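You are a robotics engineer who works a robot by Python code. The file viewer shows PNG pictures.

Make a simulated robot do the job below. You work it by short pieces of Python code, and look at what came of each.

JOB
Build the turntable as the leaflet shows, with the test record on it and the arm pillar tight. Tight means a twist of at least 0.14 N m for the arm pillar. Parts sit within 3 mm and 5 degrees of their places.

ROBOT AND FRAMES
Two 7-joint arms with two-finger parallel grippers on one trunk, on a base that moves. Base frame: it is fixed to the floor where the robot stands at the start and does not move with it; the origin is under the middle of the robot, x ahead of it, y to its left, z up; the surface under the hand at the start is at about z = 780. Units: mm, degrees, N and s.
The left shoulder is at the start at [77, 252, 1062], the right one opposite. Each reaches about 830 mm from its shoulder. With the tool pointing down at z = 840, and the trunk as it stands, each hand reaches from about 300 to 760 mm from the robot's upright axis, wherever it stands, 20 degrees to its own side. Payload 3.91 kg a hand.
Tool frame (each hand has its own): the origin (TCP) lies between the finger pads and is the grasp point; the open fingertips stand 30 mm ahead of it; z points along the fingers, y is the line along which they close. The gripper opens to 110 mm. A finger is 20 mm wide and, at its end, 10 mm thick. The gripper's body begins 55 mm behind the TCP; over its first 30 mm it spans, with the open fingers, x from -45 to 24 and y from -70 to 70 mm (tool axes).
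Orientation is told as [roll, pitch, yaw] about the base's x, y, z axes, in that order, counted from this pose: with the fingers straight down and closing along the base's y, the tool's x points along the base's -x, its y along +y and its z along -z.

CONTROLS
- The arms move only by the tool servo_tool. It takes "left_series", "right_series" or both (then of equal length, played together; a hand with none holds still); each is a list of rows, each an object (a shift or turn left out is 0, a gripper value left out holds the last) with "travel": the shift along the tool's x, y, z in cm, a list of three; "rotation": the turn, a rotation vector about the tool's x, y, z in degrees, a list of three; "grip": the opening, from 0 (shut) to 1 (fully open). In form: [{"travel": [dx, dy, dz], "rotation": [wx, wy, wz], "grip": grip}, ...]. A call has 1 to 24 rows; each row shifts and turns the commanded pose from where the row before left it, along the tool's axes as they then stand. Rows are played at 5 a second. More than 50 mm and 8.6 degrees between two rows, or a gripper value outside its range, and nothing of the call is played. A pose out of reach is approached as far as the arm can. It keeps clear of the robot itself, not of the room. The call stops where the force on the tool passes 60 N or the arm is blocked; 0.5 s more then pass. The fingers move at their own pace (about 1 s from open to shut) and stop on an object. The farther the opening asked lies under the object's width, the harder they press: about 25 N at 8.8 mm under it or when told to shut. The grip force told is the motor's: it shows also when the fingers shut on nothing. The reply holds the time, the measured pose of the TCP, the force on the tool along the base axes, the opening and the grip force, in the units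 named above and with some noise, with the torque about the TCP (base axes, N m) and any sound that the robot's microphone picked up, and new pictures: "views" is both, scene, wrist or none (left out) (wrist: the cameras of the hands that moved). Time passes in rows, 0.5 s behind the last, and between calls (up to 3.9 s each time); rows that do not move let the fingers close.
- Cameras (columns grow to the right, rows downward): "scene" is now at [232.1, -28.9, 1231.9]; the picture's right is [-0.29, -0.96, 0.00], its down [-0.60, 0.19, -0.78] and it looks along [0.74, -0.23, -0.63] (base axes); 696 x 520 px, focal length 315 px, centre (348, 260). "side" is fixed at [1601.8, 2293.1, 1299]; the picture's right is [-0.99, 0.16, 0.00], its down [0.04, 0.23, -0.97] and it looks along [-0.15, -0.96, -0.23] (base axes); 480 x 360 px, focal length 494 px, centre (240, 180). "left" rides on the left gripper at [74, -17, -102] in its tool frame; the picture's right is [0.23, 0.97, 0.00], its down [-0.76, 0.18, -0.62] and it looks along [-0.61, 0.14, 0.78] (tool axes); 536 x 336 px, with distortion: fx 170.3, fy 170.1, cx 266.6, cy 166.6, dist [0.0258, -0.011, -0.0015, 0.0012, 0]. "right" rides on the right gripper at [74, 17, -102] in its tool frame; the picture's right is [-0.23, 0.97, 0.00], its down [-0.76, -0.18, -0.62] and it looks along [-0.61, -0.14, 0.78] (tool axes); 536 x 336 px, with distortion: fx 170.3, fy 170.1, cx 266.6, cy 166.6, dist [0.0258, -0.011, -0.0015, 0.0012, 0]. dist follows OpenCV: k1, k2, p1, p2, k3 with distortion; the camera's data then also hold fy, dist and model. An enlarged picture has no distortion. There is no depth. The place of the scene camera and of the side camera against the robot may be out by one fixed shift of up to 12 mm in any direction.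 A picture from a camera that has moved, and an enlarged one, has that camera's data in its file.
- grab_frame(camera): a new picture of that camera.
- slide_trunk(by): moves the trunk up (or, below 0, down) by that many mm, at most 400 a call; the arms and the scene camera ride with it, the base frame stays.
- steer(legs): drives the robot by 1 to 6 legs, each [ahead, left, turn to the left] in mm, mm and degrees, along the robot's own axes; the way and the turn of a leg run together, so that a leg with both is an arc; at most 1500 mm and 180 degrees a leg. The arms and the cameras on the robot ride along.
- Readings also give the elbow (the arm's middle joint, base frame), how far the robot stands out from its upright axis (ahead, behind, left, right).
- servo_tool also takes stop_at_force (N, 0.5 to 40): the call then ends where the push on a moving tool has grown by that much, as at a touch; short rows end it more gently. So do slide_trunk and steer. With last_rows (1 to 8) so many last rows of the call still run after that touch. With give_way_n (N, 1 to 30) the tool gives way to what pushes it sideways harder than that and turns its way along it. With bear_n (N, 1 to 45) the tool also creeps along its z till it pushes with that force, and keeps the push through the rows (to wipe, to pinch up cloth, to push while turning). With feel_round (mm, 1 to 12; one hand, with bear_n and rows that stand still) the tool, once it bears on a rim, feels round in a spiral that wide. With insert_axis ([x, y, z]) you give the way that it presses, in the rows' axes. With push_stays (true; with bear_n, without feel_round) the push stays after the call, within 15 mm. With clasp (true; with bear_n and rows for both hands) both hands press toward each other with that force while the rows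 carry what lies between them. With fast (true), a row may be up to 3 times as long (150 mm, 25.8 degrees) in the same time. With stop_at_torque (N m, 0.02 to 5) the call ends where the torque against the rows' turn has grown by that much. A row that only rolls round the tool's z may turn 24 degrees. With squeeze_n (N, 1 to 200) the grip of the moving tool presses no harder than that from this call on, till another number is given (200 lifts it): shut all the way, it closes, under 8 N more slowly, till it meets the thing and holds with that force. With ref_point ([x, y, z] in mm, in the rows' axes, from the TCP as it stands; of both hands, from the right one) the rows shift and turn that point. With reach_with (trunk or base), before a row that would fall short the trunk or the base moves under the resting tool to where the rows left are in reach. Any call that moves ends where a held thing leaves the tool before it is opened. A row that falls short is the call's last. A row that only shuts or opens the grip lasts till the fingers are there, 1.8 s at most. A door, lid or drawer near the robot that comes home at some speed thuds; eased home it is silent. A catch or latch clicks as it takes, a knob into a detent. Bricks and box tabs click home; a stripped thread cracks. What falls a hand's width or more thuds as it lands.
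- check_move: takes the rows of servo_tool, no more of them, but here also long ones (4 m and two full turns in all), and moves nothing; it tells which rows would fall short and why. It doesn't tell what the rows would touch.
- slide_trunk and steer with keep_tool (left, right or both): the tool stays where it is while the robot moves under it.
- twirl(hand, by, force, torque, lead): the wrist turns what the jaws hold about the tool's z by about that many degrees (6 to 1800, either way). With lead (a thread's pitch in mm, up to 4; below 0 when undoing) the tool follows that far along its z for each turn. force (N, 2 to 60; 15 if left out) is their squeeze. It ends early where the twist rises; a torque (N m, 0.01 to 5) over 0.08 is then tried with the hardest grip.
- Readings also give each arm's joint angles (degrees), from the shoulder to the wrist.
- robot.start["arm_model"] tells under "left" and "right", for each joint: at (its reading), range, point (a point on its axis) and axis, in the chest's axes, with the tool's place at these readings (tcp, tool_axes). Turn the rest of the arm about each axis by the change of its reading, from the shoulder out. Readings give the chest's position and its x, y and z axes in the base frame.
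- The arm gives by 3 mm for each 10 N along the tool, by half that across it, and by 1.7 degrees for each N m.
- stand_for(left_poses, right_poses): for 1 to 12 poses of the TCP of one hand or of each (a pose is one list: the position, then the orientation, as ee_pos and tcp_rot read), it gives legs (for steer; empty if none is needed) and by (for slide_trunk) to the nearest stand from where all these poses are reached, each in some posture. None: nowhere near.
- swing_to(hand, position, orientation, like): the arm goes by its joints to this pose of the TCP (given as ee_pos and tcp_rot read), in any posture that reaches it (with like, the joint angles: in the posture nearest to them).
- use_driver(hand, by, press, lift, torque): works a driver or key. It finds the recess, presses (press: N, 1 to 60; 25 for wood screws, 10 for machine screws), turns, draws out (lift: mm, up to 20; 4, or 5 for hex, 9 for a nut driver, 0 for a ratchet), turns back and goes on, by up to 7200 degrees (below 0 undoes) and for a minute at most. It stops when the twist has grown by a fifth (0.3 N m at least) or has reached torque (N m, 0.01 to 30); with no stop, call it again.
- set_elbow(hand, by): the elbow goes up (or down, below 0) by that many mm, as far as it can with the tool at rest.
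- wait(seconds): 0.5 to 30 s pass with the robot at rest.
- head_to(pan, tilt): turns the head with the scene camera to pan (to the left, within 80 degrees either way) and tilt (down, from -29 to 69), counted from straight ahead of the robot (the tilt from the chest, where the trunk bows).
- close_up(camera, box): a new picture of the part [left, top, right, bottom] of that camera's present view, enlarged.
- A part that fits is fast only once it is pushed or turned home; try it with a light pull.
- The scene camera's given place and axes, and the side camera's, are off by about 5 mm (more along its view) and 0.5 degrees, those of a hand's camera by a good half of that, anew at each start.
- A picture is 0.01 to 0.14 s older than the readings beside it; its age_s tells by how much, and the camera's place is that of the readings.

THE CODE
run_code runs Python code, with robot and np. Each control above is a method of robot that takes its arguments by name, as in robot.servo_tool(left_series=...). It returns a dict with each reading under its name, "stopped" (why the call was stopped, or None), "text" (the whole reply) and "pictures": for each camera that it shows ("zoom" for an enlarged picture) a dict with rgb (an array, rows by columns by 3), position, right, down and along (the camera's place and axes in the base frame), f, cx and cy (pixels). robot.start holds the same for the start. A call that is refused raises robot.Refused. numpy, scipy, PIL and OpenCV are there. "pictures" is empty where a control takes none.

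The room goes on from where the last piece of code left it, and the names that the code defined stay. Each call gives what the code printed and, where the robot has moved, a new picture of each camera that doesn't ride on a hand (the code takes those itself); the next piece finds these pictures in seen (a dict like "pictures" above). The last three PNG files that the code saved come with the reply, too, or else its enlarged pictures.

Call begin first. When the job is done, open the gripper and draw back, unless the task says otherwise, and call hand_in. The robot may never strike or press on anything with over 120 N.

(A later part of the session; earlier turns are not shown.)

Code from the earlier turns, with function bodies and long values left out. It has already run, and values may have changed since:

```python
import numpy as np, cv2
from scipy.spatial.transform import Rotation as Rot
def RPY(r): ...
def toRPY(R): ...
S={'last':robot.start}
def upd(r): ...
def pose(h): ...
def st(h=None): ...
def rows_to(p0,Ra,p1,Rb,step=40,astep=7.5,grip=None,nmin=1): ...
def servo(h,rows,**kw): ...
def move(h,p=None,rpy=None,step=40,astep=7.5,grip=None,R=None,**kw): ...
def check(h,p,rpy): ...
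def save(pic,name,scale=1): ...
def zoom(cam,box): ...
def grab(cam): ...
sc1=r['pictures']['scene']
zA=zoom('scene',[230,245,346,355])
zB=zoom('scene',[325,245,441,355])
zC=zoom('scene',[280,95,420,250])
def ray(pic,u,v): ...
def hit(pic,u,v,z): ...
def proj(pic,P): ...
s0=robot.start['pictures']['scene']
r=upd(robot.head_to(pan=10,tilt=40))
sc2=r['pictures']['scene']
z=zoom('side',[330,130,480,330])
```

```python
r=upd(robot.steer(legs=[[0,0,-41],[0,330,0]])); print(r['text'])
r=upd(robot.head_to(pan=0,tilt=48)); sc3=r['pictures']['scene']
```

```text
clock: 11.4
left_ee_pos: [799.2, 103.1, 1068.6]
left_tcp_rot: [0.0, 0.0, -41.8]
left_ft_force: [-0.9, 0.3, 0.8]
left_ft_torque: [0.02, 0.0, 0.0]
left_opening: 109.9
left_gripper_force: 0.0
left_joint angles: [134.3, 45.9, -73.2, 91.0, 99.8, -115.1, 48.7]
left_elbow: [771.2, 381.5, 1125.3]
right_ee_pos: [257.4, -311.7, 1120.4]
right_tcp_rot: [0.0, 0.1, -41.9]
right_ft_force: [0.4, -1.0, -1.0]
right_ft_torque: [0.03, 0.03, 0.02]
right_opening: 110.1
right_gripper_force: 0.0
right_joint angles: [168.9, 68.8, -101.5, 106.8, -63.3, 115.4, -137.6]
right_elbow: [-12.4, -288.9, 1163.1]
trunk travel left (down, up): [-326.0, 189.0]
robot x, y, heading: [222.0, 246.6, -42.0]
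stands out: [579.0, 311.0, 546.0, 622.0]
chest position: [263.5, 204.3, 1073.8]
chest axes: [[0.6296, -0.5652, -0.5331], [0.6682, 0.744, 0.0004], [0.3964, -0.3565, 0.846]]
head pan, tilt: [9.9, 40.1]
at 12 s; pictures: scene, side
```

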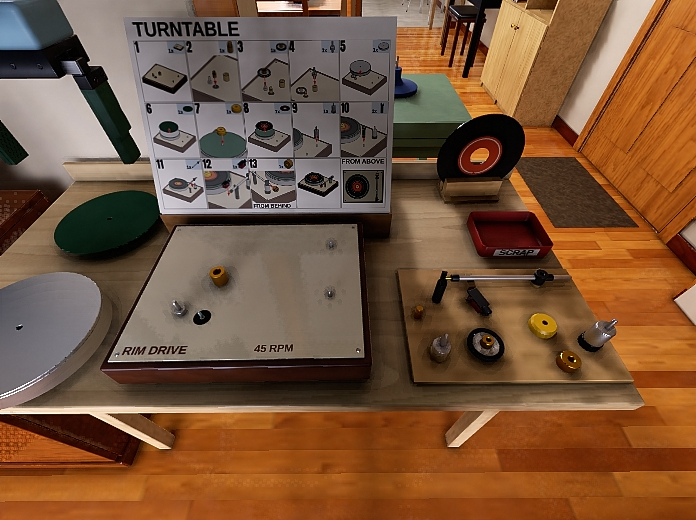

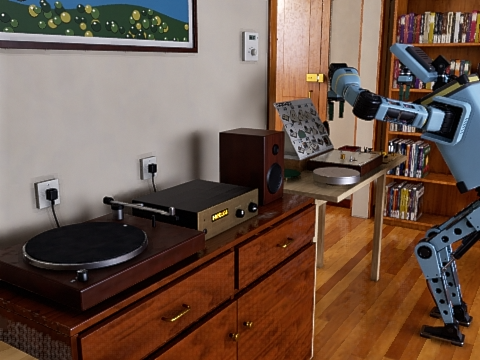

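```python
PSI=-41.0
A=Rot.from_euler('z',PSI,degrees=True).as_matrix()
def pose(h,r=None):
    r=r or S['last']; return A.T@np.array(r[h+'_ee_pos'],float), A.T@RPY(r[h+'_tcp_rot'])
def force(h,r=None):
    r=r or S['last']; return A.T@np.array(r[h+'_ft_force'],float), A.T@np.array(r[h+'_ft_torque'],float)
def toB(p,R): return (A@np.array(p,float)).tolist(), toRPY(A@R).tolist()
def camT(pic):
    q=dict(pic)
    for k in ['position','right','down','along']: q[k]=A.T@np.array(pic[k],float)
    return q
np.set_printoptions(precision=2,suppress=True,linewidth=160)
def st(h=None):
    r=S['last']
    for k in ([h] if h else ['left','right']):
        p,R=pose(k);F,T=force(k)
        print(k,'p',p,'rpy',toRPY(R),'F',F,'T',T,'open',r[k+'_opening'],'gf',r[k+'_gripper_force'],'q',r[k+'_joint angles'])
    if r.get('stopped'): print('STOPPED:',r['stopped'])
KEYS=('clock','left_','right_','trunk travel','robot x','stands out','chest','head pan')
def extra(r):
    for l in r['text'].split('\n'):
        if not l.startswith(KEYS) and 'joints allow' not in l and l.strip(): print('  >>',l)
def servo(h,rows,**kw):
    r=None
    for i in range(0,len(rows),24):
        r=upd(robot.servo_tool(**{h+'_series':rows[i:i+24]},**kw)); extra(r)
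        if r['stopped']: break
    return r
def zoom(cam,box):
    r=robot.close_up(camera=cam,box=[int(round(b)) for b in box])
    return camT(r['pictures']['zoom'])
def grab(cam):
    return camT(robot.grab_frame(camera=cam)['pictures'][cam])
def base():
    x,y,h=S['last']['robot x, y, heading']; b=A.T@np.array([x,y,0]); return b[0],b[1],h-PSI
s3=camT(sc3); s1=camT(sc1); s2=camT(sc2)
print(s3['position'],s3['along'],base())
for n,uv in dict(tableFR=(644,405),tableF=(100,412),tableBR=(510,182),tableBL=(75,181)).items(): print(n,hit(s3,*uv,780))
def tri(obs):
    M=np.zeros((3,3));b=np.zeros(3)
    for pic,u,v in obs:
        o,d=ray(pic,u,v);P=np.eye(3)-np.outer(d,d);M+=P;b+=P@o
    X=np.linalg.solve(M,b)
    return X,[float(np.linalg.norm(np.cross(X-ray(p,u,v)[0],ray(p,u,v)[1])).round(2)) for p,u,v in obs]
print('screwFR',tri([(s3,358,351),(s2,418,344),(s1,169,335)]))
print('bearing',tri([(s3,217,270),(s2,379,238),(s1,45,265)]))
print('pillarpin',tri([(s3,615,321),(s1,416,294)]))
print('platter',tri([(s3,19,327),(s2,284,210)]))
print('mat',tri([(s3,108,216),(s2,360,186)]))
print('record',tri([(s3,478,157),(s1,346,148)]))
st()
```

```text
[ 232.36  325.48 1217.7 ] [ 0.67 -0.01 -0.74] (np.float64(5.715494467743704), np.float64(332.1141115986931), -1.0)
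tableFR [362.71 -68.07 780.  ]
tableF [364.29 647.18 780.  ]
tableBR [873.85 -74.21 780.  ]
tableBL [893.11 976.54 780.  ]
screwFR (array([416.03, 310.75, 839.79]), [0.91, 3.06, 2.25])
bearing (array([529.86, 513.52, 866.41]), [1.97, 3.19, 1.6])
pillarpin (array([444.67, -27.89, 858.06]), [0.87, 0.87])
platter (array([459.77, 773.7 , 835.32]), [0.37, 0.37])
mat (array([738.23, 812.44, 796.09]), [2.01, 2.01])
record (array([828.13,  45.35, 873.35]), [0.06, 0.06])
left p [ 535.41  602.57 1068.  ] rpy [ 0.   0.  -0.8] F [ 0.24 -0.58  0.5 ] T [-0.   -0.01  0.02] open 109.9 gf 0.1 q [134.4, 45.9, -73.2, 91.0, 99.8, -115.1, 48.7]
right p [ 398.81  -65.67 1120.5 ] rpy [-0.   0.1 -0.9] F [-0.16 -0.27  0.3 ] T [0.   0.03 0.03] open 110.1 gf 0.1 q [168.9, 68.8, -101.5, 106.8, -63.3, 115.4, -137.6]
at 12 s; pictures: none, as the robot has not moved
```

```python
r=move('right',[440,60,1020],[0,0,0]); st('right')
r=move('right',[470,130,940],[0,0,0]); st('right')
g=grab('right'); print({k:v for k,v in g.items() if k!='rgb'}); save(g,'g',2)
z=zoom('right',[134,84,402,252]); print({k:v for k,v in z.items() if k!='rgb'}, z['rgb'].shape); save(z,'z',2)
```

```text
right p [ 440.62   63.04 1018.1 ] rpy [ 0.2 -0.2 -0. ] F [-0.8 -0.3  0.4] T [ 0.01 -0.    0.  ] open 110.1 gf 0.1 q [150.0, 55.6, -97.4, 115.9, -69.2, 97.0, -120.3]
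right p [469.3  129.44 938.4 ] rpy [-0.3  0.3  0.1] F [0.25 0.48 0.4 ] T [ 0.03 -0.04  0.  ] open 110.1 gf 0.0 q [142.1, 44.2, -102.0, 113.4, -76.3, 86.7, -113.7]
{'position': array([ 397.79,  146.91, 1039.5 ]), 'right': array([ 0.23,  0.97, -0.01]), 'down': array([ 0.76, -0.17,  0.62]), 'along': array([ 0.6 , -0.15, -0.78]), 'f': 170.3, 'cx': 266.6, 'cy': 166.6, 'fy': 170.1, 'dist': array([ 0.03, -0.01, -0.  ,  0.  ,  0.  ]), 'model': 'radial', 'age_s': 0.044}
{'position': array([ 397.79,  146.91, 1039.5 ]), 'right': array([ 0.23,  0.97, -0.01]), 'down': array([ 0.76, -0.17,  0.62]), 'along': array([ 0.6 , -0.15, -0.78]), 'f': 337.6, 'cx': 265.9, 'cy': 162.7, 'age_s': 0.044} (332, 536, 3)
at 15 s; pictures: scene, side, g.png, z.png
```

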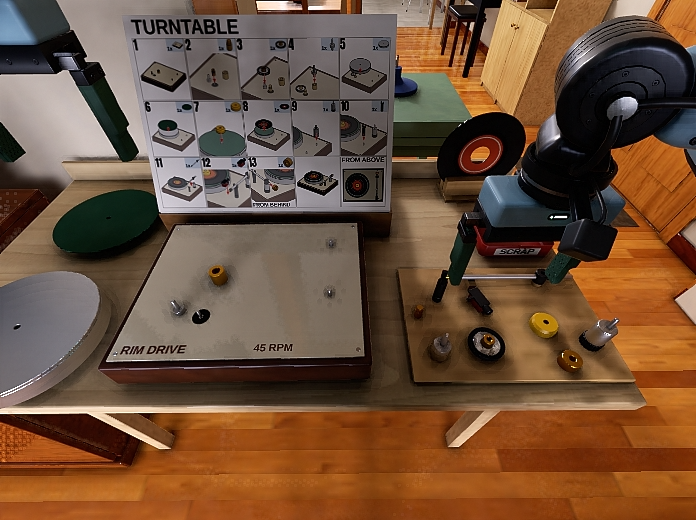

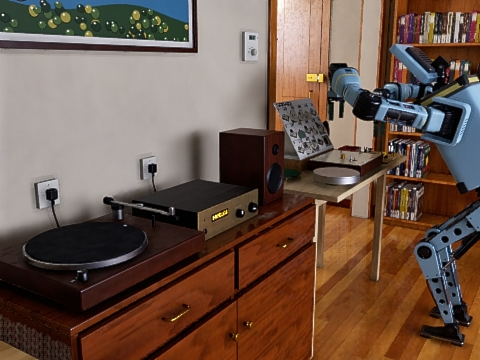

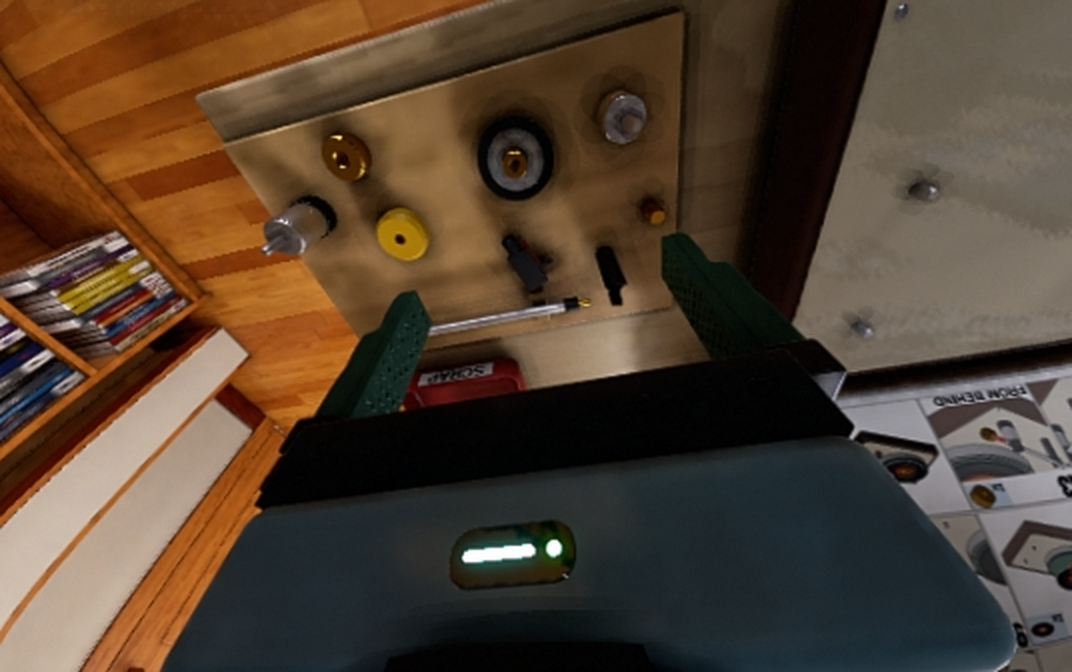

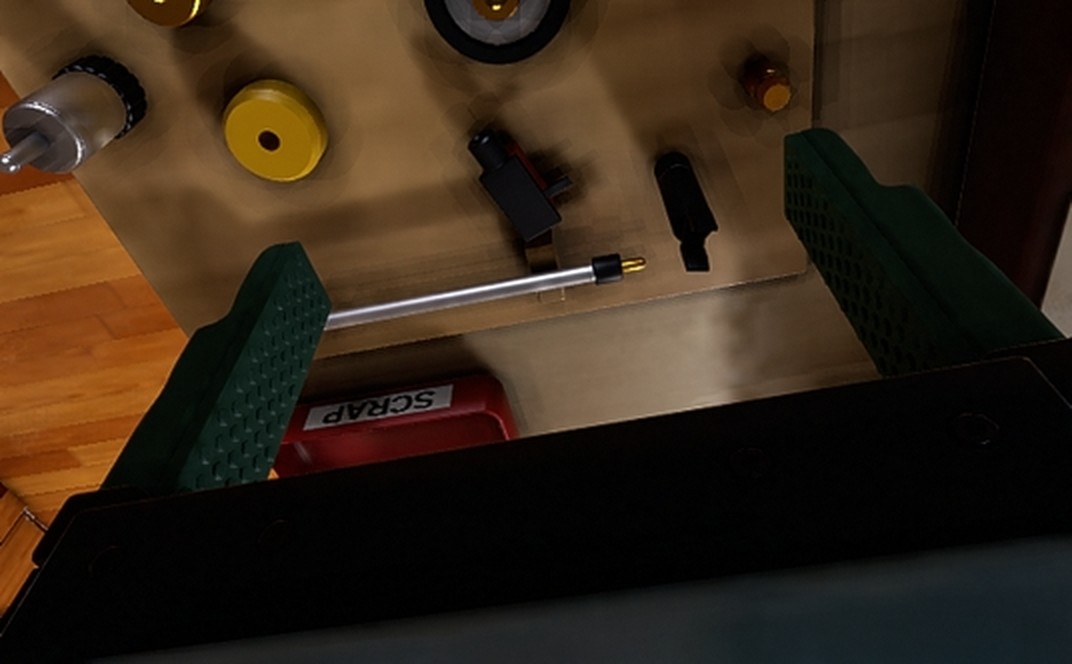

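```python
CAL={'left':np.zeros(6),'right':np.zeros(6),'scene':np.zeros(6),'side':np.zeros(6)}
def applycal(pic,c):
    q=dict(pic); Rc=np.c_[pic['right0'],pic['down0'],pic['along0']]
    U,_,Vt=np.linalg.svd(Rc); Rc=U@Vt
    q['position']=pic['position0']+Rc@c[:3]
    Rn=Rc@Rot.from_rotvec(np.radians(c[3:6])).as_matrix()
    q['right'],q['down'],q['along']=Rn[:,0],Rn[:,1],Rn[:,2]
    return q
def prep(pic,cam):
    q=camT(pic); q['cam']=cam
    for k in ['position','right','down','along']: q[k+'0']=q[k]
    return applycal(q,CAL[cam])
LASTCAM={}
def zoom(cam,box):
    r=robot.close_up(camera=cam,box=[int(round(b)) for b in box])
    return prep(r['pictures']['zoom'],cam)
def grab(cam):
    return prep(robot.grab_frame(camera=cam)['pictures'][cam],cam)
def projn(pic,P):
    P=np.asarray(P,float); d=P-pic['position']; z=d@pic['along']; x=(d@pic['right'])/z; y=(d@pic['down'])/z
    if 'dist' in pic:
        k1,k2,p1,p2,k3=pic['dist']; r2=x*x+y*y; s=1+k1*r2+k2*r2**2+k3*r2**3
        x,y=x*s+2*p1*x*y+p2*(r2+2*x*x), y*s+p1*(r2+2*y*y)+2*p2*x*y
    return np.stack([pic['cx']+pic['f']*x,pic['cy']+pic.get('fy',pic['f'])*y],-1)
proj=projn
def look(cam,P,mag=6,g=None):
    g=g or grab(cam); H,W=g['rgb'].shape[:2]
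    c=proj(g,P); w=W/mag/2; h=H/mag/2
    cx=np.clip(c[0],w,W-w); cy=np.clip(c[1],h,H-h)
    return zoom(cam,[cx-w,cy-h,cx+w,cy+h])
def ortho(pic,C,half=20,res=0.1,e1=(0,-1,0),e2=(-1,0,0)):
    n=int(2*half/res); t=(np.arange(n)-(n-1)/2)*res
    X,Y=np.meshgrid(t,t); P=np.array(C,float)+X[...,None]*np.array(e1,float)+Y[...,None]*np.array(e2,float)
    uv=proj(pic,P).astype(np.float32)
    return cv2.remap(np.ascontiguousarray(pic['rgb']).astype(np.uint8),uv[...,0]+PO,uv[...,1]+PO,cv2.INTER_CUBIC)
PO=-0.5
for i in range(4):
    g=grab('right'); print(g['position'],g['along']*100)
for i in range(3):
    upd(robot.wait(seconds=0.5)); st('right')
Y0=hit(s3,543,321,805); print(Y0)
z=look('right',Y0); print(z['f'],z['cx'],z['cy']); save(z,'z',2); save(ortho(z,Y0,30),'o')
```

```text
[ 397.79  146.91 1039.5 ] [ 60.38 -14.71 -78.34]
[ 397.79  146.91 1039.5 ] [ 60.38 -14.71 -78.34]
[ 397.79  146.91 1039.5 ] [ 60.38 -14.71 -78.34]
[ 397.79  146.91 1039.5 ] [ 60.38 -14.71 -78.34]
right p [469.44 129.43 938.6 ] rpy [-0.3  0.3  0.1] F [-0.26  0.3   0.2 ] T [ 0.01 -0.    0.04] open 110.1 gf 0.1 q [142.1, 44.3, -102.0, 113.4, -76.3, 86.7, -113.8]
right p [469.5  129.35 938.7 ] rpy [-0.3  0.3  0.1] F [-0.35  0.1   0.2 ] T [0.02 0.01 0.03] open 110.1 gf 0.1 q [142.1, 44.3, -102.0, 113.4, -76.3, 86.7, -113.8]
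right p [469.5  129.35 938.7 ] rpy [-0.3  0.3  0.1] F [-0.85  0.06  0.  ] T [-0.02  0.04  0.03] open 110.1 gf 0.0 q [142.1, 44.3, -102.0, 113.4, -76.3, 86.7, -113.8]
[476.41  28.89 805.  ]
1011.9 655.1 434.8
at 17 s; pictures: scene, side, z.png, o.png
```

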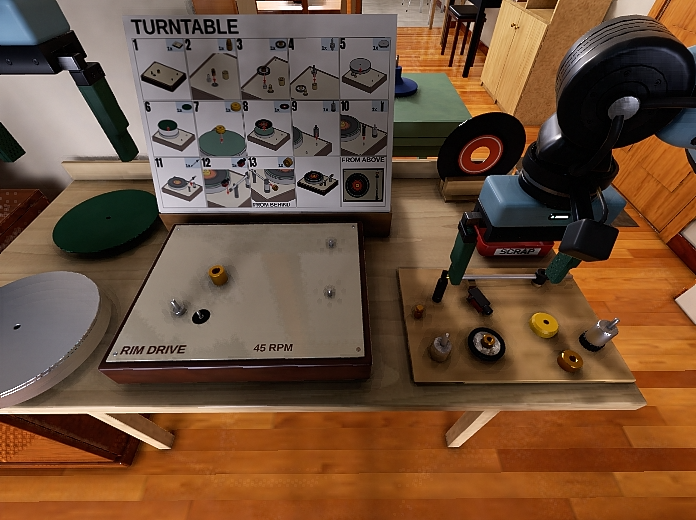

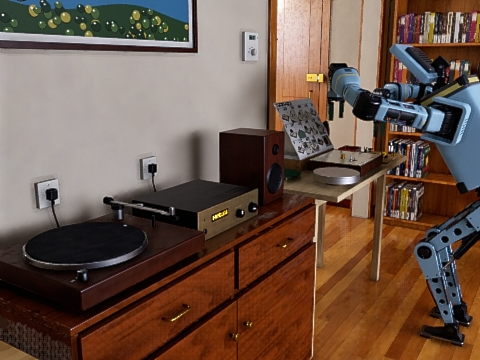

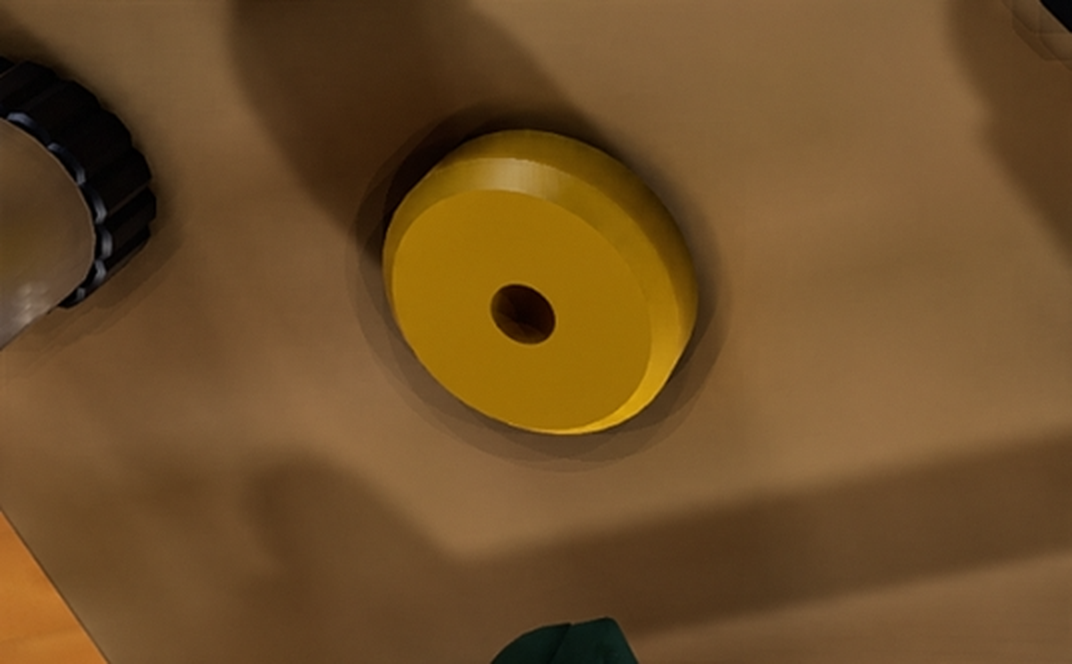

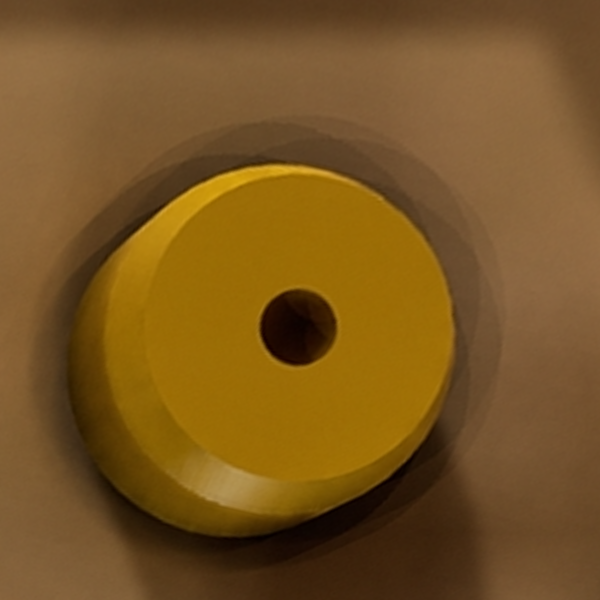

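```python
def darkhole(pic,C,rad,half=14,res=0.1,show=None):
    o=ortho(pic,C,half,res); g=cv2.GaussianBlur(o[...,:2].astype(np.float32).mean(-1),(0,0),1.5)
    n=g.shape[0]; r=rad/res
    k=int(r*1.7); yy,xx=np.mgrid[-k:k+1,-k:k+1]; rr=np.hypot(xx,yy)
    K=((rr>r*1.15)&(rr<r*1.55)).astype(np.float32); K/=K.sum(); K2=(rr<r*.9).astype(np.float32); K-=K2/K2.sum()
    m=cv2.filter2D(g,-1,K,borderType=cv2.BORDER_REPLICATE); y,x=np.unravel_index(m.argmax(),m.shape)
    c=np.array([x,y],float)
    c,r,e=circfit(g,c,r,+1)
    P=np.array(C,float)+np.array([-(c[1]-(n-1)/2),-(c[0]-(n-1)/2),0])*res
    o=o.copy(); cv2.circle(o,(int(c[0]*16),int(c[1]*16)),int(r*16),(0,255,0),1,cv2.LINE_AA,4)
    return P,r*res,e*res,o
from scipy.ndimage import map_coordinates, gaussian_filter1d
def circfit(g,c,r,sign,w=0.3,angs=None):
    for it in range(3):
        a=np.linspace(0,2*np.pi,72,endpoint=False) if angs is None else np.radians(angs)
        rs=np.linspace(r*(1-w),r*(1+w),61)
        X=c[0]+np.cos(a)[:,None]*rs;Y=c[1]+np.sin(a)[:,None]*rs
        v=map_coordinates(g,[Y,X],order=1,mode='nearest'); d=gaussian_filter1d(v,1.5,axis=1,order=1)
        d=d*sign if sign else np.abs(d)
        i=d.argmax(1); px=X[np.arange(len(a)),i];py=Y[np.arange(len(a)),i]
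        from scipy.optimize import least_squares
        s=least_squares(lambda q:np.hypot(px-q[0],py-q[1])-q[2],[c[0],c[1],r],loss='cauchy',f_scale=0.7)
        c=s.x[:2];r=s.x[2]; e=np.median(np.abs(s.fun)); w*=0.7
    return c,r,e
LM={'Y':(np.array([473.7,29,805.]),3.8)}
LM['C']=(hit(s3,572,358,807),4.6); LM['I']=(hit(s3,488,341,808),3.2); print(LM)
OBS={'right':[],'left':[]}
def observe(h,names,tiles):
    upd(robot.wait(seconds=0.6)); g=grab(h)
    for n in names:
        C,rad=LM[n]; uv=proj(g,C)
        if not(10<uv[0]<526 and 10<uv[1]<200): continue
        z=look(h,C,g=g); P,r,e,o=darkhole(z,C,rad)
        OBS[h].append(dict(n=n,pic=z,uv=proj(z,P),r=r,e=e,P=P)); tiles.append(cv2.resize(o,(140,140),interpolation=cv2.INTER_AREA))
        print(len(OBS[h])-1,n,P,round(r,2),round(e,3))
def sheet(tiles,name,cols=8):
    t=list(tiles)
    while len(t)%cols: t.append(np.zeros_like(t[0]))
    save(np.vstack([np.hstack(t[i:i+cols]) for i in range(0,len(t),cols)]),name)
tiles=[]
observe('right','YCI',tiles)
for p,rpy in [([490,60,915],[0,0,0]),([490,80,920],[0,0,45]),([470,90,920],[0,0,90])]:
    move('right',p,rpy); st('right'); observe('right','YCI',tiles)
sheet(tiles,'sh',6)
print(S['last']['text'])
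```

```text
{'Y': (array([473.7,  29. , 805. ]), 3.8), 'C': (array([416.85,  15.5 , 807.  ]), 4.6), 'I': (array([443.36, 123.27, 808.  ]), 3.2)}
0 Y [473.69  29.02 805.  ] 3.82 0.015
1 C [429.99  28.76 807.  ] 2.92 0.179
2 I [444.56 122.91 808.  ] 3.55 0.099
right p [490.52  56.86 915.5 ] rpy [ 0.2 -0.1  0.1] F [-0.38 -0.33 -0.7 ] T [ 0.02  0.03 -0.02] open 110.1 gf 0.1 q [139.5, 53.3, -104.0, 110.5, -80.5, 86.0, -125.4]
3 Y [473.96  25.   805.  ] 3.8 0.014
4 C [418.33  19.25 807.  ] 4.09 0.146
5 I [444.75 119.86 808.  ] 3.53 0.075
right p [488.8   80.93 921.2 ] rpy [ 0.   0.  44.8] F [-0.78 -0.02  0.6 ] T [-0.01  0.02  0.03] open 110.1 gf 0.0 q [138.9, 50.0, -101.4, 110.3, -79.7, 87.7, -166.6]
6 Y [472.82  28.01 805.  ] 3.81 0.009
7 I [443.08 123.89 808.  ] 3.44 0.072
  >> right hand out of reach, approached as far as the arm can: row 2 (row 2: joint 7 at its end (1 is at the shoulder); short by 3.0 mm and 6.0 degrees)
right p [487.36  80.61 923.8 ] rpy [ 0.   0.  52.1] F [-0.19  0.37 -0.6 ] T [0.01 0.02 0.01] open 110.1 gf 0.2 q [128.7, 50.9, -87.5, 111.1, -83.9, 95.3, -172.5]
8 Y [472.    26.84 805.  ] 3.8 0.014
9 I [441.97 122.61 808.  ] 3.41 0.067
clock: 22.3
left_ee_pos: [799.5, 103.5, 1068.1]
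left_tcp_rot: [0.0, 0.2, -41.8]
left_ft_force: [0.5, -0.5, 0.5]
left_mean force: [-0.11, 0.03, -0.08]
left_ft_torque: [-0.01, 0.0, 0.01]
left_opening: 109.9
left_gripper_force: 0.0
left_joint angles: [136.7, 45.8, -74.5, 90.4, 101.0, -115.1, 48.5]
left_elbow: [773.4, 375.9, 1123.2]
right_ee_pos: [420.9, -259.1, 923.9]
right_tcp_rot: [0.0, 0.0, 11.0]
right_ft_force: [-0.9, -0.6, -0.5]
right_mean force: [-0.11, -0.19, -0.06]
right_ft_torque: [-0.04, -0.01, -0.02]
right_opening: 110.1
right_gripper_force: 0.1
right_joint angles: [128.8, 50.9, -87.6, 111.0, -83.9, 95.3, -172.4]
right_elbow: [122.9, -328.5, 1081.5]
trunk travel left (down, up): [-321.0, 194.0]
robot x, y, heading: [222.2, 246.9, -42.0]
stands out: [579.0, 313.0, 545.0, 558.0]
chest position: [264.5, 204.4, 1065.1]
chest axes: [[0.6261, -0.5623, -0.5402], [0.6681, 0.744, 0.0], [0.4019, -0.3609, 0.8415]]
head pan, tilt: [0.1, 48.0]
at 22 s; pictures: scene, side, sh.png
```

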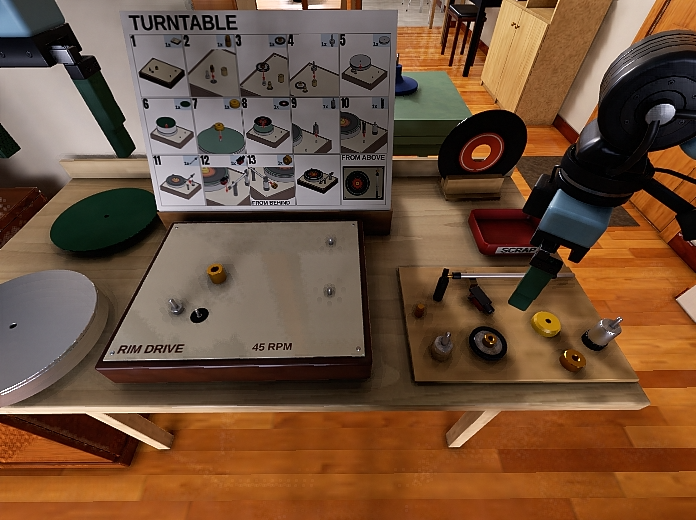

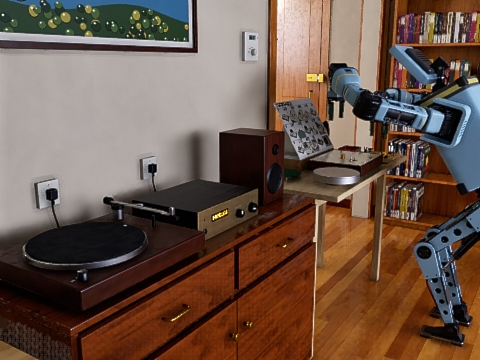

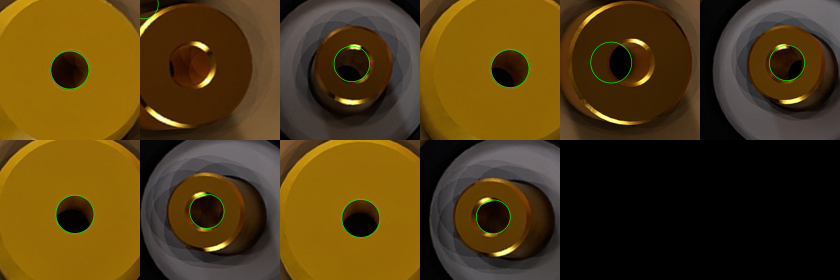

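```python
OBS['right']=[o for o in OBS['right'] if o['n']=='Y']
tiles=[]
for p,rpy in [([460,10,915],[0,0,0]),([470,20,915],[0,0,-45]),([470,30,915],[0,0,-90]),([470,30,915],[0,0,-135]),([474,30,915],[0,0,-180]),([474,30,960],[0,0,-90]),([460,30,930],[0,-25,-45]),([440,30,915],[0,-25,0]),([475,-10,925],[25,0,0]),([500,70,925],[-15,10,0]),([470,30,1000],[0,0,0])]:
    move('right',p,rpy); st('right'); observe('right','Y',tiles)
sheet(tiles,'sh',6)
from scipy.optimize import least_squares
def solvecal(h,prior=(3,3,3,.35,.35,.35),sig=0.15):
    obs=OBS[h]; names=sorted({o['n'] for o in obs})
    def res(x):
        out=[]
        for o in obs:
            X=x[6+3*names.index(o['n']):][:3]; pc=applycal(o['pic'],x[:6]); oo,d=ray(pc,*o['uv'])
            out+=list(np.cross(X-oo,d)/sig)
        return np.r_[out,x[:6]/np.array(prior)]
    s=least_squares(res,np.r_[np.zeros(6),np.concatenate([LM[n][0] for n in names])])
    cov=np.linalg.inv(s.jac.T@s.jac)
    print('cal',s.x[:6],'sd',np.sqrt(np.diag(cov))[:6]); print(names,s.x[6:],np.sqrt(np.diag(cov))[6:]); print('res',np.linalg.norm(s.fun[:-6].reshape(-1,3),axis=1)*sig)
    return s.x
x=solvecal('right')
```

```text
right p [461.46  10.26 913.3 ] rpy [ 0.   0.1 -0.1] F [0.22 0.06 0.7 ] T [ 0.01 -0.01 -0.02] open 110.1 gf 0.0 q [127.0, 63.5, -86.8, 116.0, -85.0, 95.6, -128.0]
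4 Y [471.41  25.17 805.  ] 3.78 0.015
right p [467.78  20.52 913.9 ] rpy [  0.2  -0.3 -45.5] F [ 0.26 -0.3   0.5 ] T [-0.04  0.02 -0.04] open 110.1 gf 0.1 q [127.5, 61.4, -87.2, 115.0, -85.2, 95.3, -81.6]
5 Y [472.34  24.38 805.  ] 3.77 0.002
right p [468.74  30.24 913.3 ] rpy [ -0.2   0.  -89.9] F [ 0.04 -0.5  -0.2 ] T [-0.02  0.02  0.02] open 110.1 gf 0.1 q [128.0, 59.8, -88.0, 114.5, -84.6, 95.0, -35.9]
6 Y [471.4   22.33 805.  ] 3.81 0.014
right p [472.17  30.71 917.5 ] rpy [  -0.3    0.  -135.3] F [-0.71  0.05  0.1 ] T [-0.    0.04 -0.01] open 110.1 gf 0.1 q [129.4, 59.7, -89.0, 114.0, -83.8, 94.7, 8.9]
7 Y [472.31  23.21 805.  ] 3.77 0.018
right p [472.4   28.92 914.7 ] rpy [   0.2    0.3 -179.9] F [-0.19 -0.7   1.  ] T [-0.02 -0.01  0.02] open 110.1 gf 0.1 q [131.0, 59.7, -90.9, 114.2, -84.0, 93.9, 53.7]
8 Y [470.32  24.2  805.  ] 3.81 0.017
right p [476.25  29.22 961.1 ] rpy [ -0.1   0.3 -90.2] F [ 0.21 -0.09  0.  ] T [0.04 0.01 0.  ] open 110.1 gf 0.0 q [128.9, 58.1, -82.9, 111.2, -81.7, 100.4, -36.5]
9 Y [471.52  22.6  805.  ] 3.84 0.016
right p [459.08  32.05 930.5 ] rpy [ -0.3 -25.1 -44.3] F [ 0.78 -1.05 -0.2 ] T [ 0.04 -0.    0.01] open 110.1 gf 0.2 q [130.8, 57.8, -91.0, 129.7, -105.7, 102.4, -67.4]
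10 Y [472.44  21.57 805.  ] 3.83 0.017
right p [440.01  27.92 914.  ] rpy [ -0.2 -25.1  -0.1] F [ 0.44 -0.81  0.3 ] T [-0.02 -0.04  0.  ] open 110.1 gf 0.1 q [126.9, 72.5, -88.9, 137.8, -107.9, 82.1, -114.4]
11 Y [472.29  25.29 805.  ] 3.82 0.009
right p [474.82  -9.53 925.9 ] rpy [25.5  0.2  0.4] F [ 0.16  0.27 -0.4 ] T [0.02 0.02 0.03] open 110.1 gf 0.1 q [123.1, 71.9, -85.4, 105.9, -66.6, 81.5, -147.9]
12 Y [473.02  23.39 805.  ] 3.81 0.015
right p [501.68  70.54 924.4 ] rpy [-15.2  10.3  -0.3] F [-0.35 -0.97 -0.8 ] T [0.03 0.04 0.04] open 110.1 gf 0.0 q [132.7, 40.3, -98.9, 99.3, -81.9, 105.2, -123.9]
13 Y [474.73  27.03 805.  ] 3.77 0.016
right p [468.88  30.23 997.6 ] rpy [ 0.  -0.1  0.1] F [-0.34  0.24  0.2 ] T [-0.   -0.03 -0.03] open 110.1 gf 0.0 q [142.8, 57.9, -93.5, 110.9, -74.8, 99.0, -127.3]
14 Y [473.41  25.4  805.  ] 3.83 0.012
cal [ 0.43 -0.04 -6.29  0.07 -0.52  0.45] sd [0.37 0.43 0.34 0.09 0.08 0.08]
['Y'] [471.22  24.18 800.98] [0.05 0.05 0.21]
res [0.3  1.01 0.51 1.11 0.83 0.69 1.   1.3  0.58 0.64 1.37 0.69 0.48 1.16 0.34]
at 48 s; pictures: scene, side, sh.png
```

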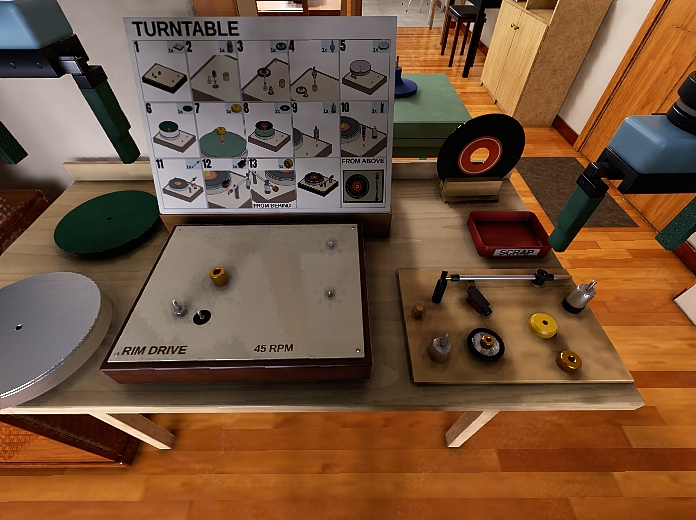

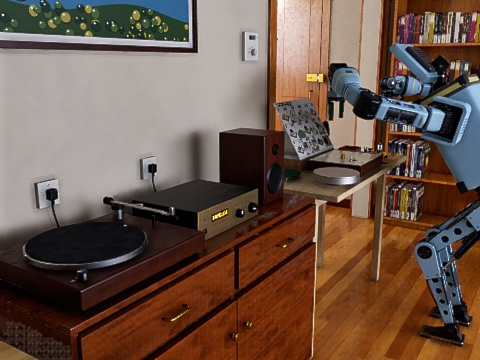

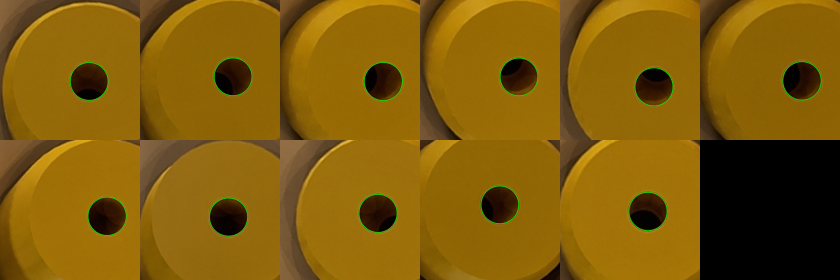

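```python
print(r['text'][-300:]); print(S['last']['text'])
z=zoom('scene',[510,255,650,385]); save(z,'z',1.6)
g=grab('right'); save(g,'g',2)
```

```text
0.0, -60.0]
trunk travel left (down, up): [-326.0, 189.0]
robot x, y, heading: [222.2, 246.9, -42.0]
stands out: [579.0, 312.0, 546.0, 532.0]
chest position: [264.2, 205.3, 1070.0]
chest axes: [[0.6283, -0.5642, -0.5356], [0.6682, 0.744, 0.0001], [0.3984, -0.358, 0.8445]]
head pan, tilt: [0.1, 48.0]
clock: 47.9
left_ee_pos: [800.1, 104.6, 1070.7]
left_tcp_rot: [0.0, -0.1, -41.7]
left_ft_force: [-0.8, 0.0, -0.6]
left_mean force: [0.1, 0.04, 0.12]
left_ft_torque: [-0.01, 0.03, 0.02]
left_opening: 109.9
left_gripper_force: 0.0
left_joint angles: [135.2, 46.0, -74.4, 91.0, 100.4, -114.5, 48.6]
left_elbow: [775.6, 383.5, 1127.2]
right_ee_pos: [374.6, -284.3, 997.8]
right_tcp_rot: [-0.1, 0.0, -40.9]
right_ft_force: [0.7, 0.3, 0.6]
right_mean force: [0.17, 0.32, 0.37]
right_ft_torque: [-0.04, 0.01, -0.01]
right_opening: 110.1
right_gripper_force: 0.0
right_joint angles: [142.8, 57.7, -93.6, 110.8, -74.8, 99.1, -127.2]
right_elbow: [75.2, -317.4, 1131.5]
trunk travel left (down, up): [-325.0, 189.0]
robot x, y, heading: [222.2, 246.9, -42.0]
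stands out: [579.0, 311.0, 547.0, 586.0]
chest position: [264.6, 204.5, 1072.7]
chest axes: [[0.6292, -0.5651, -0.5336], [0.6681, 0.744, -0.0001], [0.397, -0.3565, 0.8457]]
head pan, tilt: [0.1, 48.0]
at 48 s; pictures: z.png, g.png
```

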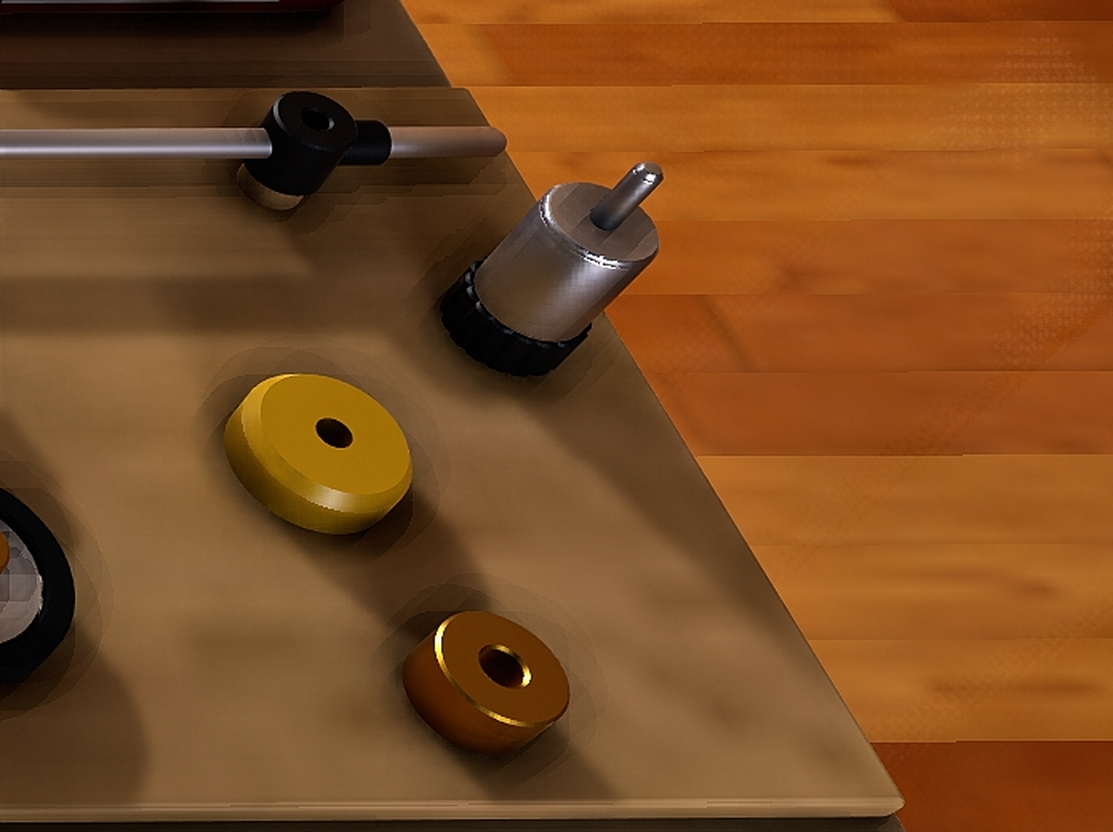

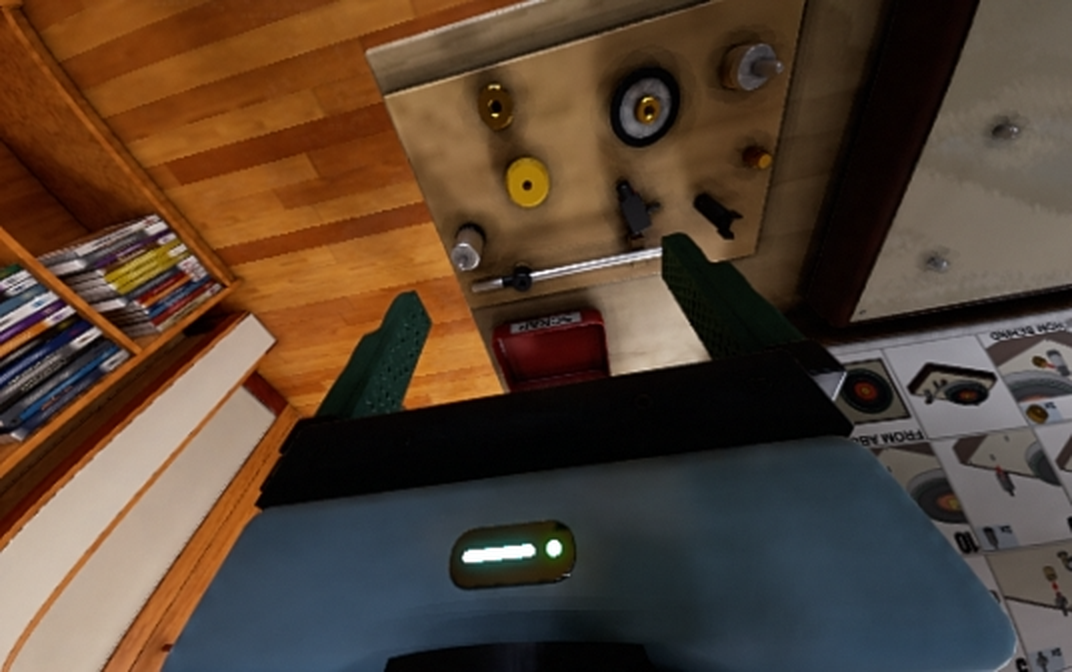

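```python
t=[cv2.resize(ortho(o['pic'],[474,0,795],70,0.4),(260,260)) for o in OBS['right']]
sheet(t,'sh',5)
```

```text
at 48 s; pictures: sh.png
```

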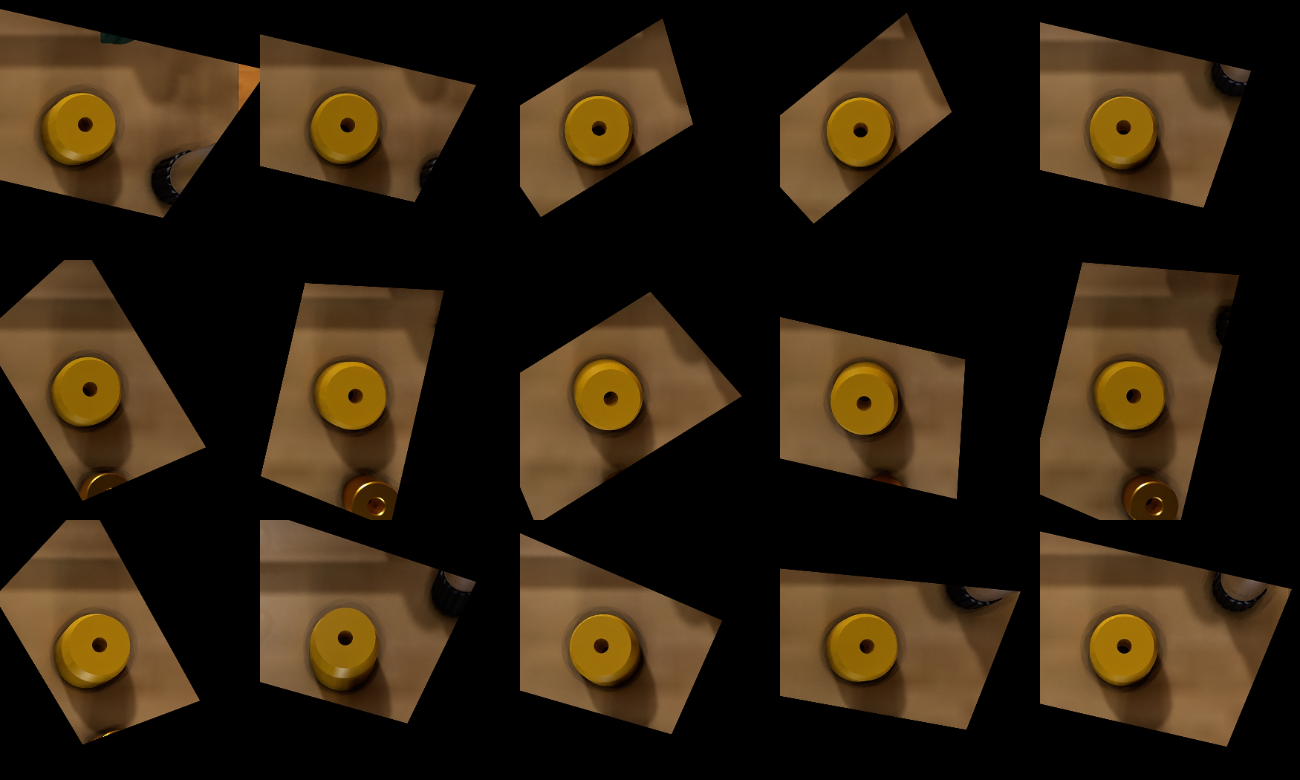

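```python
CAL['right']=x[:6].copy(); LM['Y']=(x[6:9].copy(),3.8)
for o in OBS['right']:
    print(hit(applycal(o['pic'],CAL['right']),*o['uv'],x[8])-x[6:9])
tiles=[]
move('right',[472,24,900],[0,0,0]); st('right'); observe('right','Y',tiles)
for i in range(2): observe('right','Y',tiles); st('right')
for d in [[0,3,0],[0,3,0],[0,-3,0],[0,-3,0],[3,0,0],[-3,0,0],[0,0,0],[0,0,0]]:
    p,R=pose('right'); servo('right',[{'travel':(R.T@np.array(d)/10).tolist()}]); observe('right','Y',tiles); print(d,end=' '); st('right')
```

```text
[-0.2   0.29  0.  ]
[ 0.34 -1.    0.  ]
[-0.28  0.44  0.  ]
[-0.77 -0.81  0.  ]
[-0.45  0.72  0.  ]
[-0.08  0.71  0.  ]
[-0.57 -0.89  0.  ]
[1.36 0.17 0.  ]
[0.16 0.56 0.  ]
[-0.63  0.13  0.  ]
[ 0.13 -1.54  0.  ]
[0.45 0.57 0.  ]
[-0.13 -0.49  0.  ]
[1.05 0.49 0.  ]
[-0.06  0.34  0.  ]
right p [472.93  19.17 900.9 ] rpy [-0.1  0.1  0.3] F [ 0.62 -0.26 -0.5 ] T [ 0.01 -0.01  0.01] open 110.1 gf 0.1 q [133.6, 60.6, -98.9, 113.8, -84.5, 88.9, -128.5]
15 Y [472.07  25.22 800.98] 3.94 0.017
16 Y [472.15  25.16 800.98] 3.96 0.016
right p [472.96  19.59 900.9 ] rpy [0.  0.  0.3] F [ 0.64  0.03 -0.4 ] T [-0.04  0.   -0.01] open 110.1 gf 0.0 q [133.6, 60.6, -98.8, 113.7, -84.5, 88.9, -128.4]
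17 Y [472.14  25.15 800.98] 3.95 0.016
right p [472.96  19.59 901.  ] rpy [0.  0.  0.3] F [-0.26  0.3  -0.2 ] T [0.02 0.01 0.  ] open 110.1 gf 0.1 q [133.6, 60.6, -98.8, 113.7, -84.5, 88.9, -128.4]
18 Y [472.15  24.38 800.98] 3.95 0.014
[0, 3, 0] right p [472.85  23.07 903.3 ] rpy [0.  0.  0.3] F [ 0.91 -0.13  0.  ] T [0.01 0.01 0.02] open 110.1 gf 0.0 q [133.5, 60.0, -98.7, 113.8, -84.5, 88.8, -127.8]
19 Y [471.3   24.63 800.98] 3.97 0.015
[0, 3, 0] right p [474.48  27.14 901.  ] rpy [0.  0.  0.3] F [-0.32 -0.54  0.4 ] T [ 0.01 -0.    0.  ] open 110.1 gf 0.1 q [133.4, 59.5, -98.6, 113.7, -84.5, 88.8, -127.5]
20 Y [471.28  24.51 800.98] 3.96 0.014
[0, -3, 0] right p [473.08  24.33 901.5 ] rpy [0.  0.  0.3] F [-0.07  0.08  0.6 ] T [0.02 0.01 0.  ] open 110.1 gf 0.1 q [133.4, 60.0, -98.6, 113.9, -84.5, 88.9, -127.7]
21 Y [471.87  24.71 800.98] 3.97 0.014
[0, -3, 0] right p [473.76  20.96 903.2 ] rpy [0.  0.  0.3] F [ 0.43  1.03 -0.5 ] T [ 0.02 -0.02  0.01] open 110.1 gf 0.1 q [133.5, 60.4, -98.5, 113.8, -84.5, 89.1, -128.2]
22 Y [471.33  24.46 800.98] 3.96 0.016
[3, 0, 0] right p [476.68  21.11 902.7 ] rpy [0.  0.  0.3] F [-0.4   0.31  0.5 ] T [ 0.01 -0.02 -0.01] open 110.1 gf 0.0 q [133.4, 60.0, -98.5, 113.1, -84.5, 89.1, -128.5]
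23 Y [470.87  25.33 800.98] 3.95 0.014
[-3, 0, 0] right p [472.29  21.27 902.3 ] rpy [0.  0.  0.3] F [-0.14  1.07  0.  ] T [ 0.01 -0.01  0.  ] open 110.1 gf 0.1 q [133.4, 60.4, -98.4, 113.8, -84.5, 89.1, -128.2]
24 Y [470.95  25.31 800.98] 3.95 0.019
[0, 0, 0] right p [472.3   21.41 902.2 ] rpy [0.  0.  0.3] F [ 0.27 -0.16  0.1 ] T [ 0.01 -0.02 -0.02] open 110.1 gf 0.0 q [133.4, 60.4, -98.4, 113.8, -84.5, 89.1, -128.2]
25 Y [470.96  25.33 800.98] 3.95 0.018
[0, 0, 0] right p [472.3   21.41 902.3 ] rpy [0.  0.  0.3] F [-0.14  0.01 -0.1 ] T [0.01 0.02 0.  ] open 110.1 gf 0.1 q [133.4, 60.4, -98.4, 113.8, -84.5, 89.1, -128.2]
at 59 s; pictures: scene, side, 144_zoom.png, 148_zoom.png, 152_zoom.png
```

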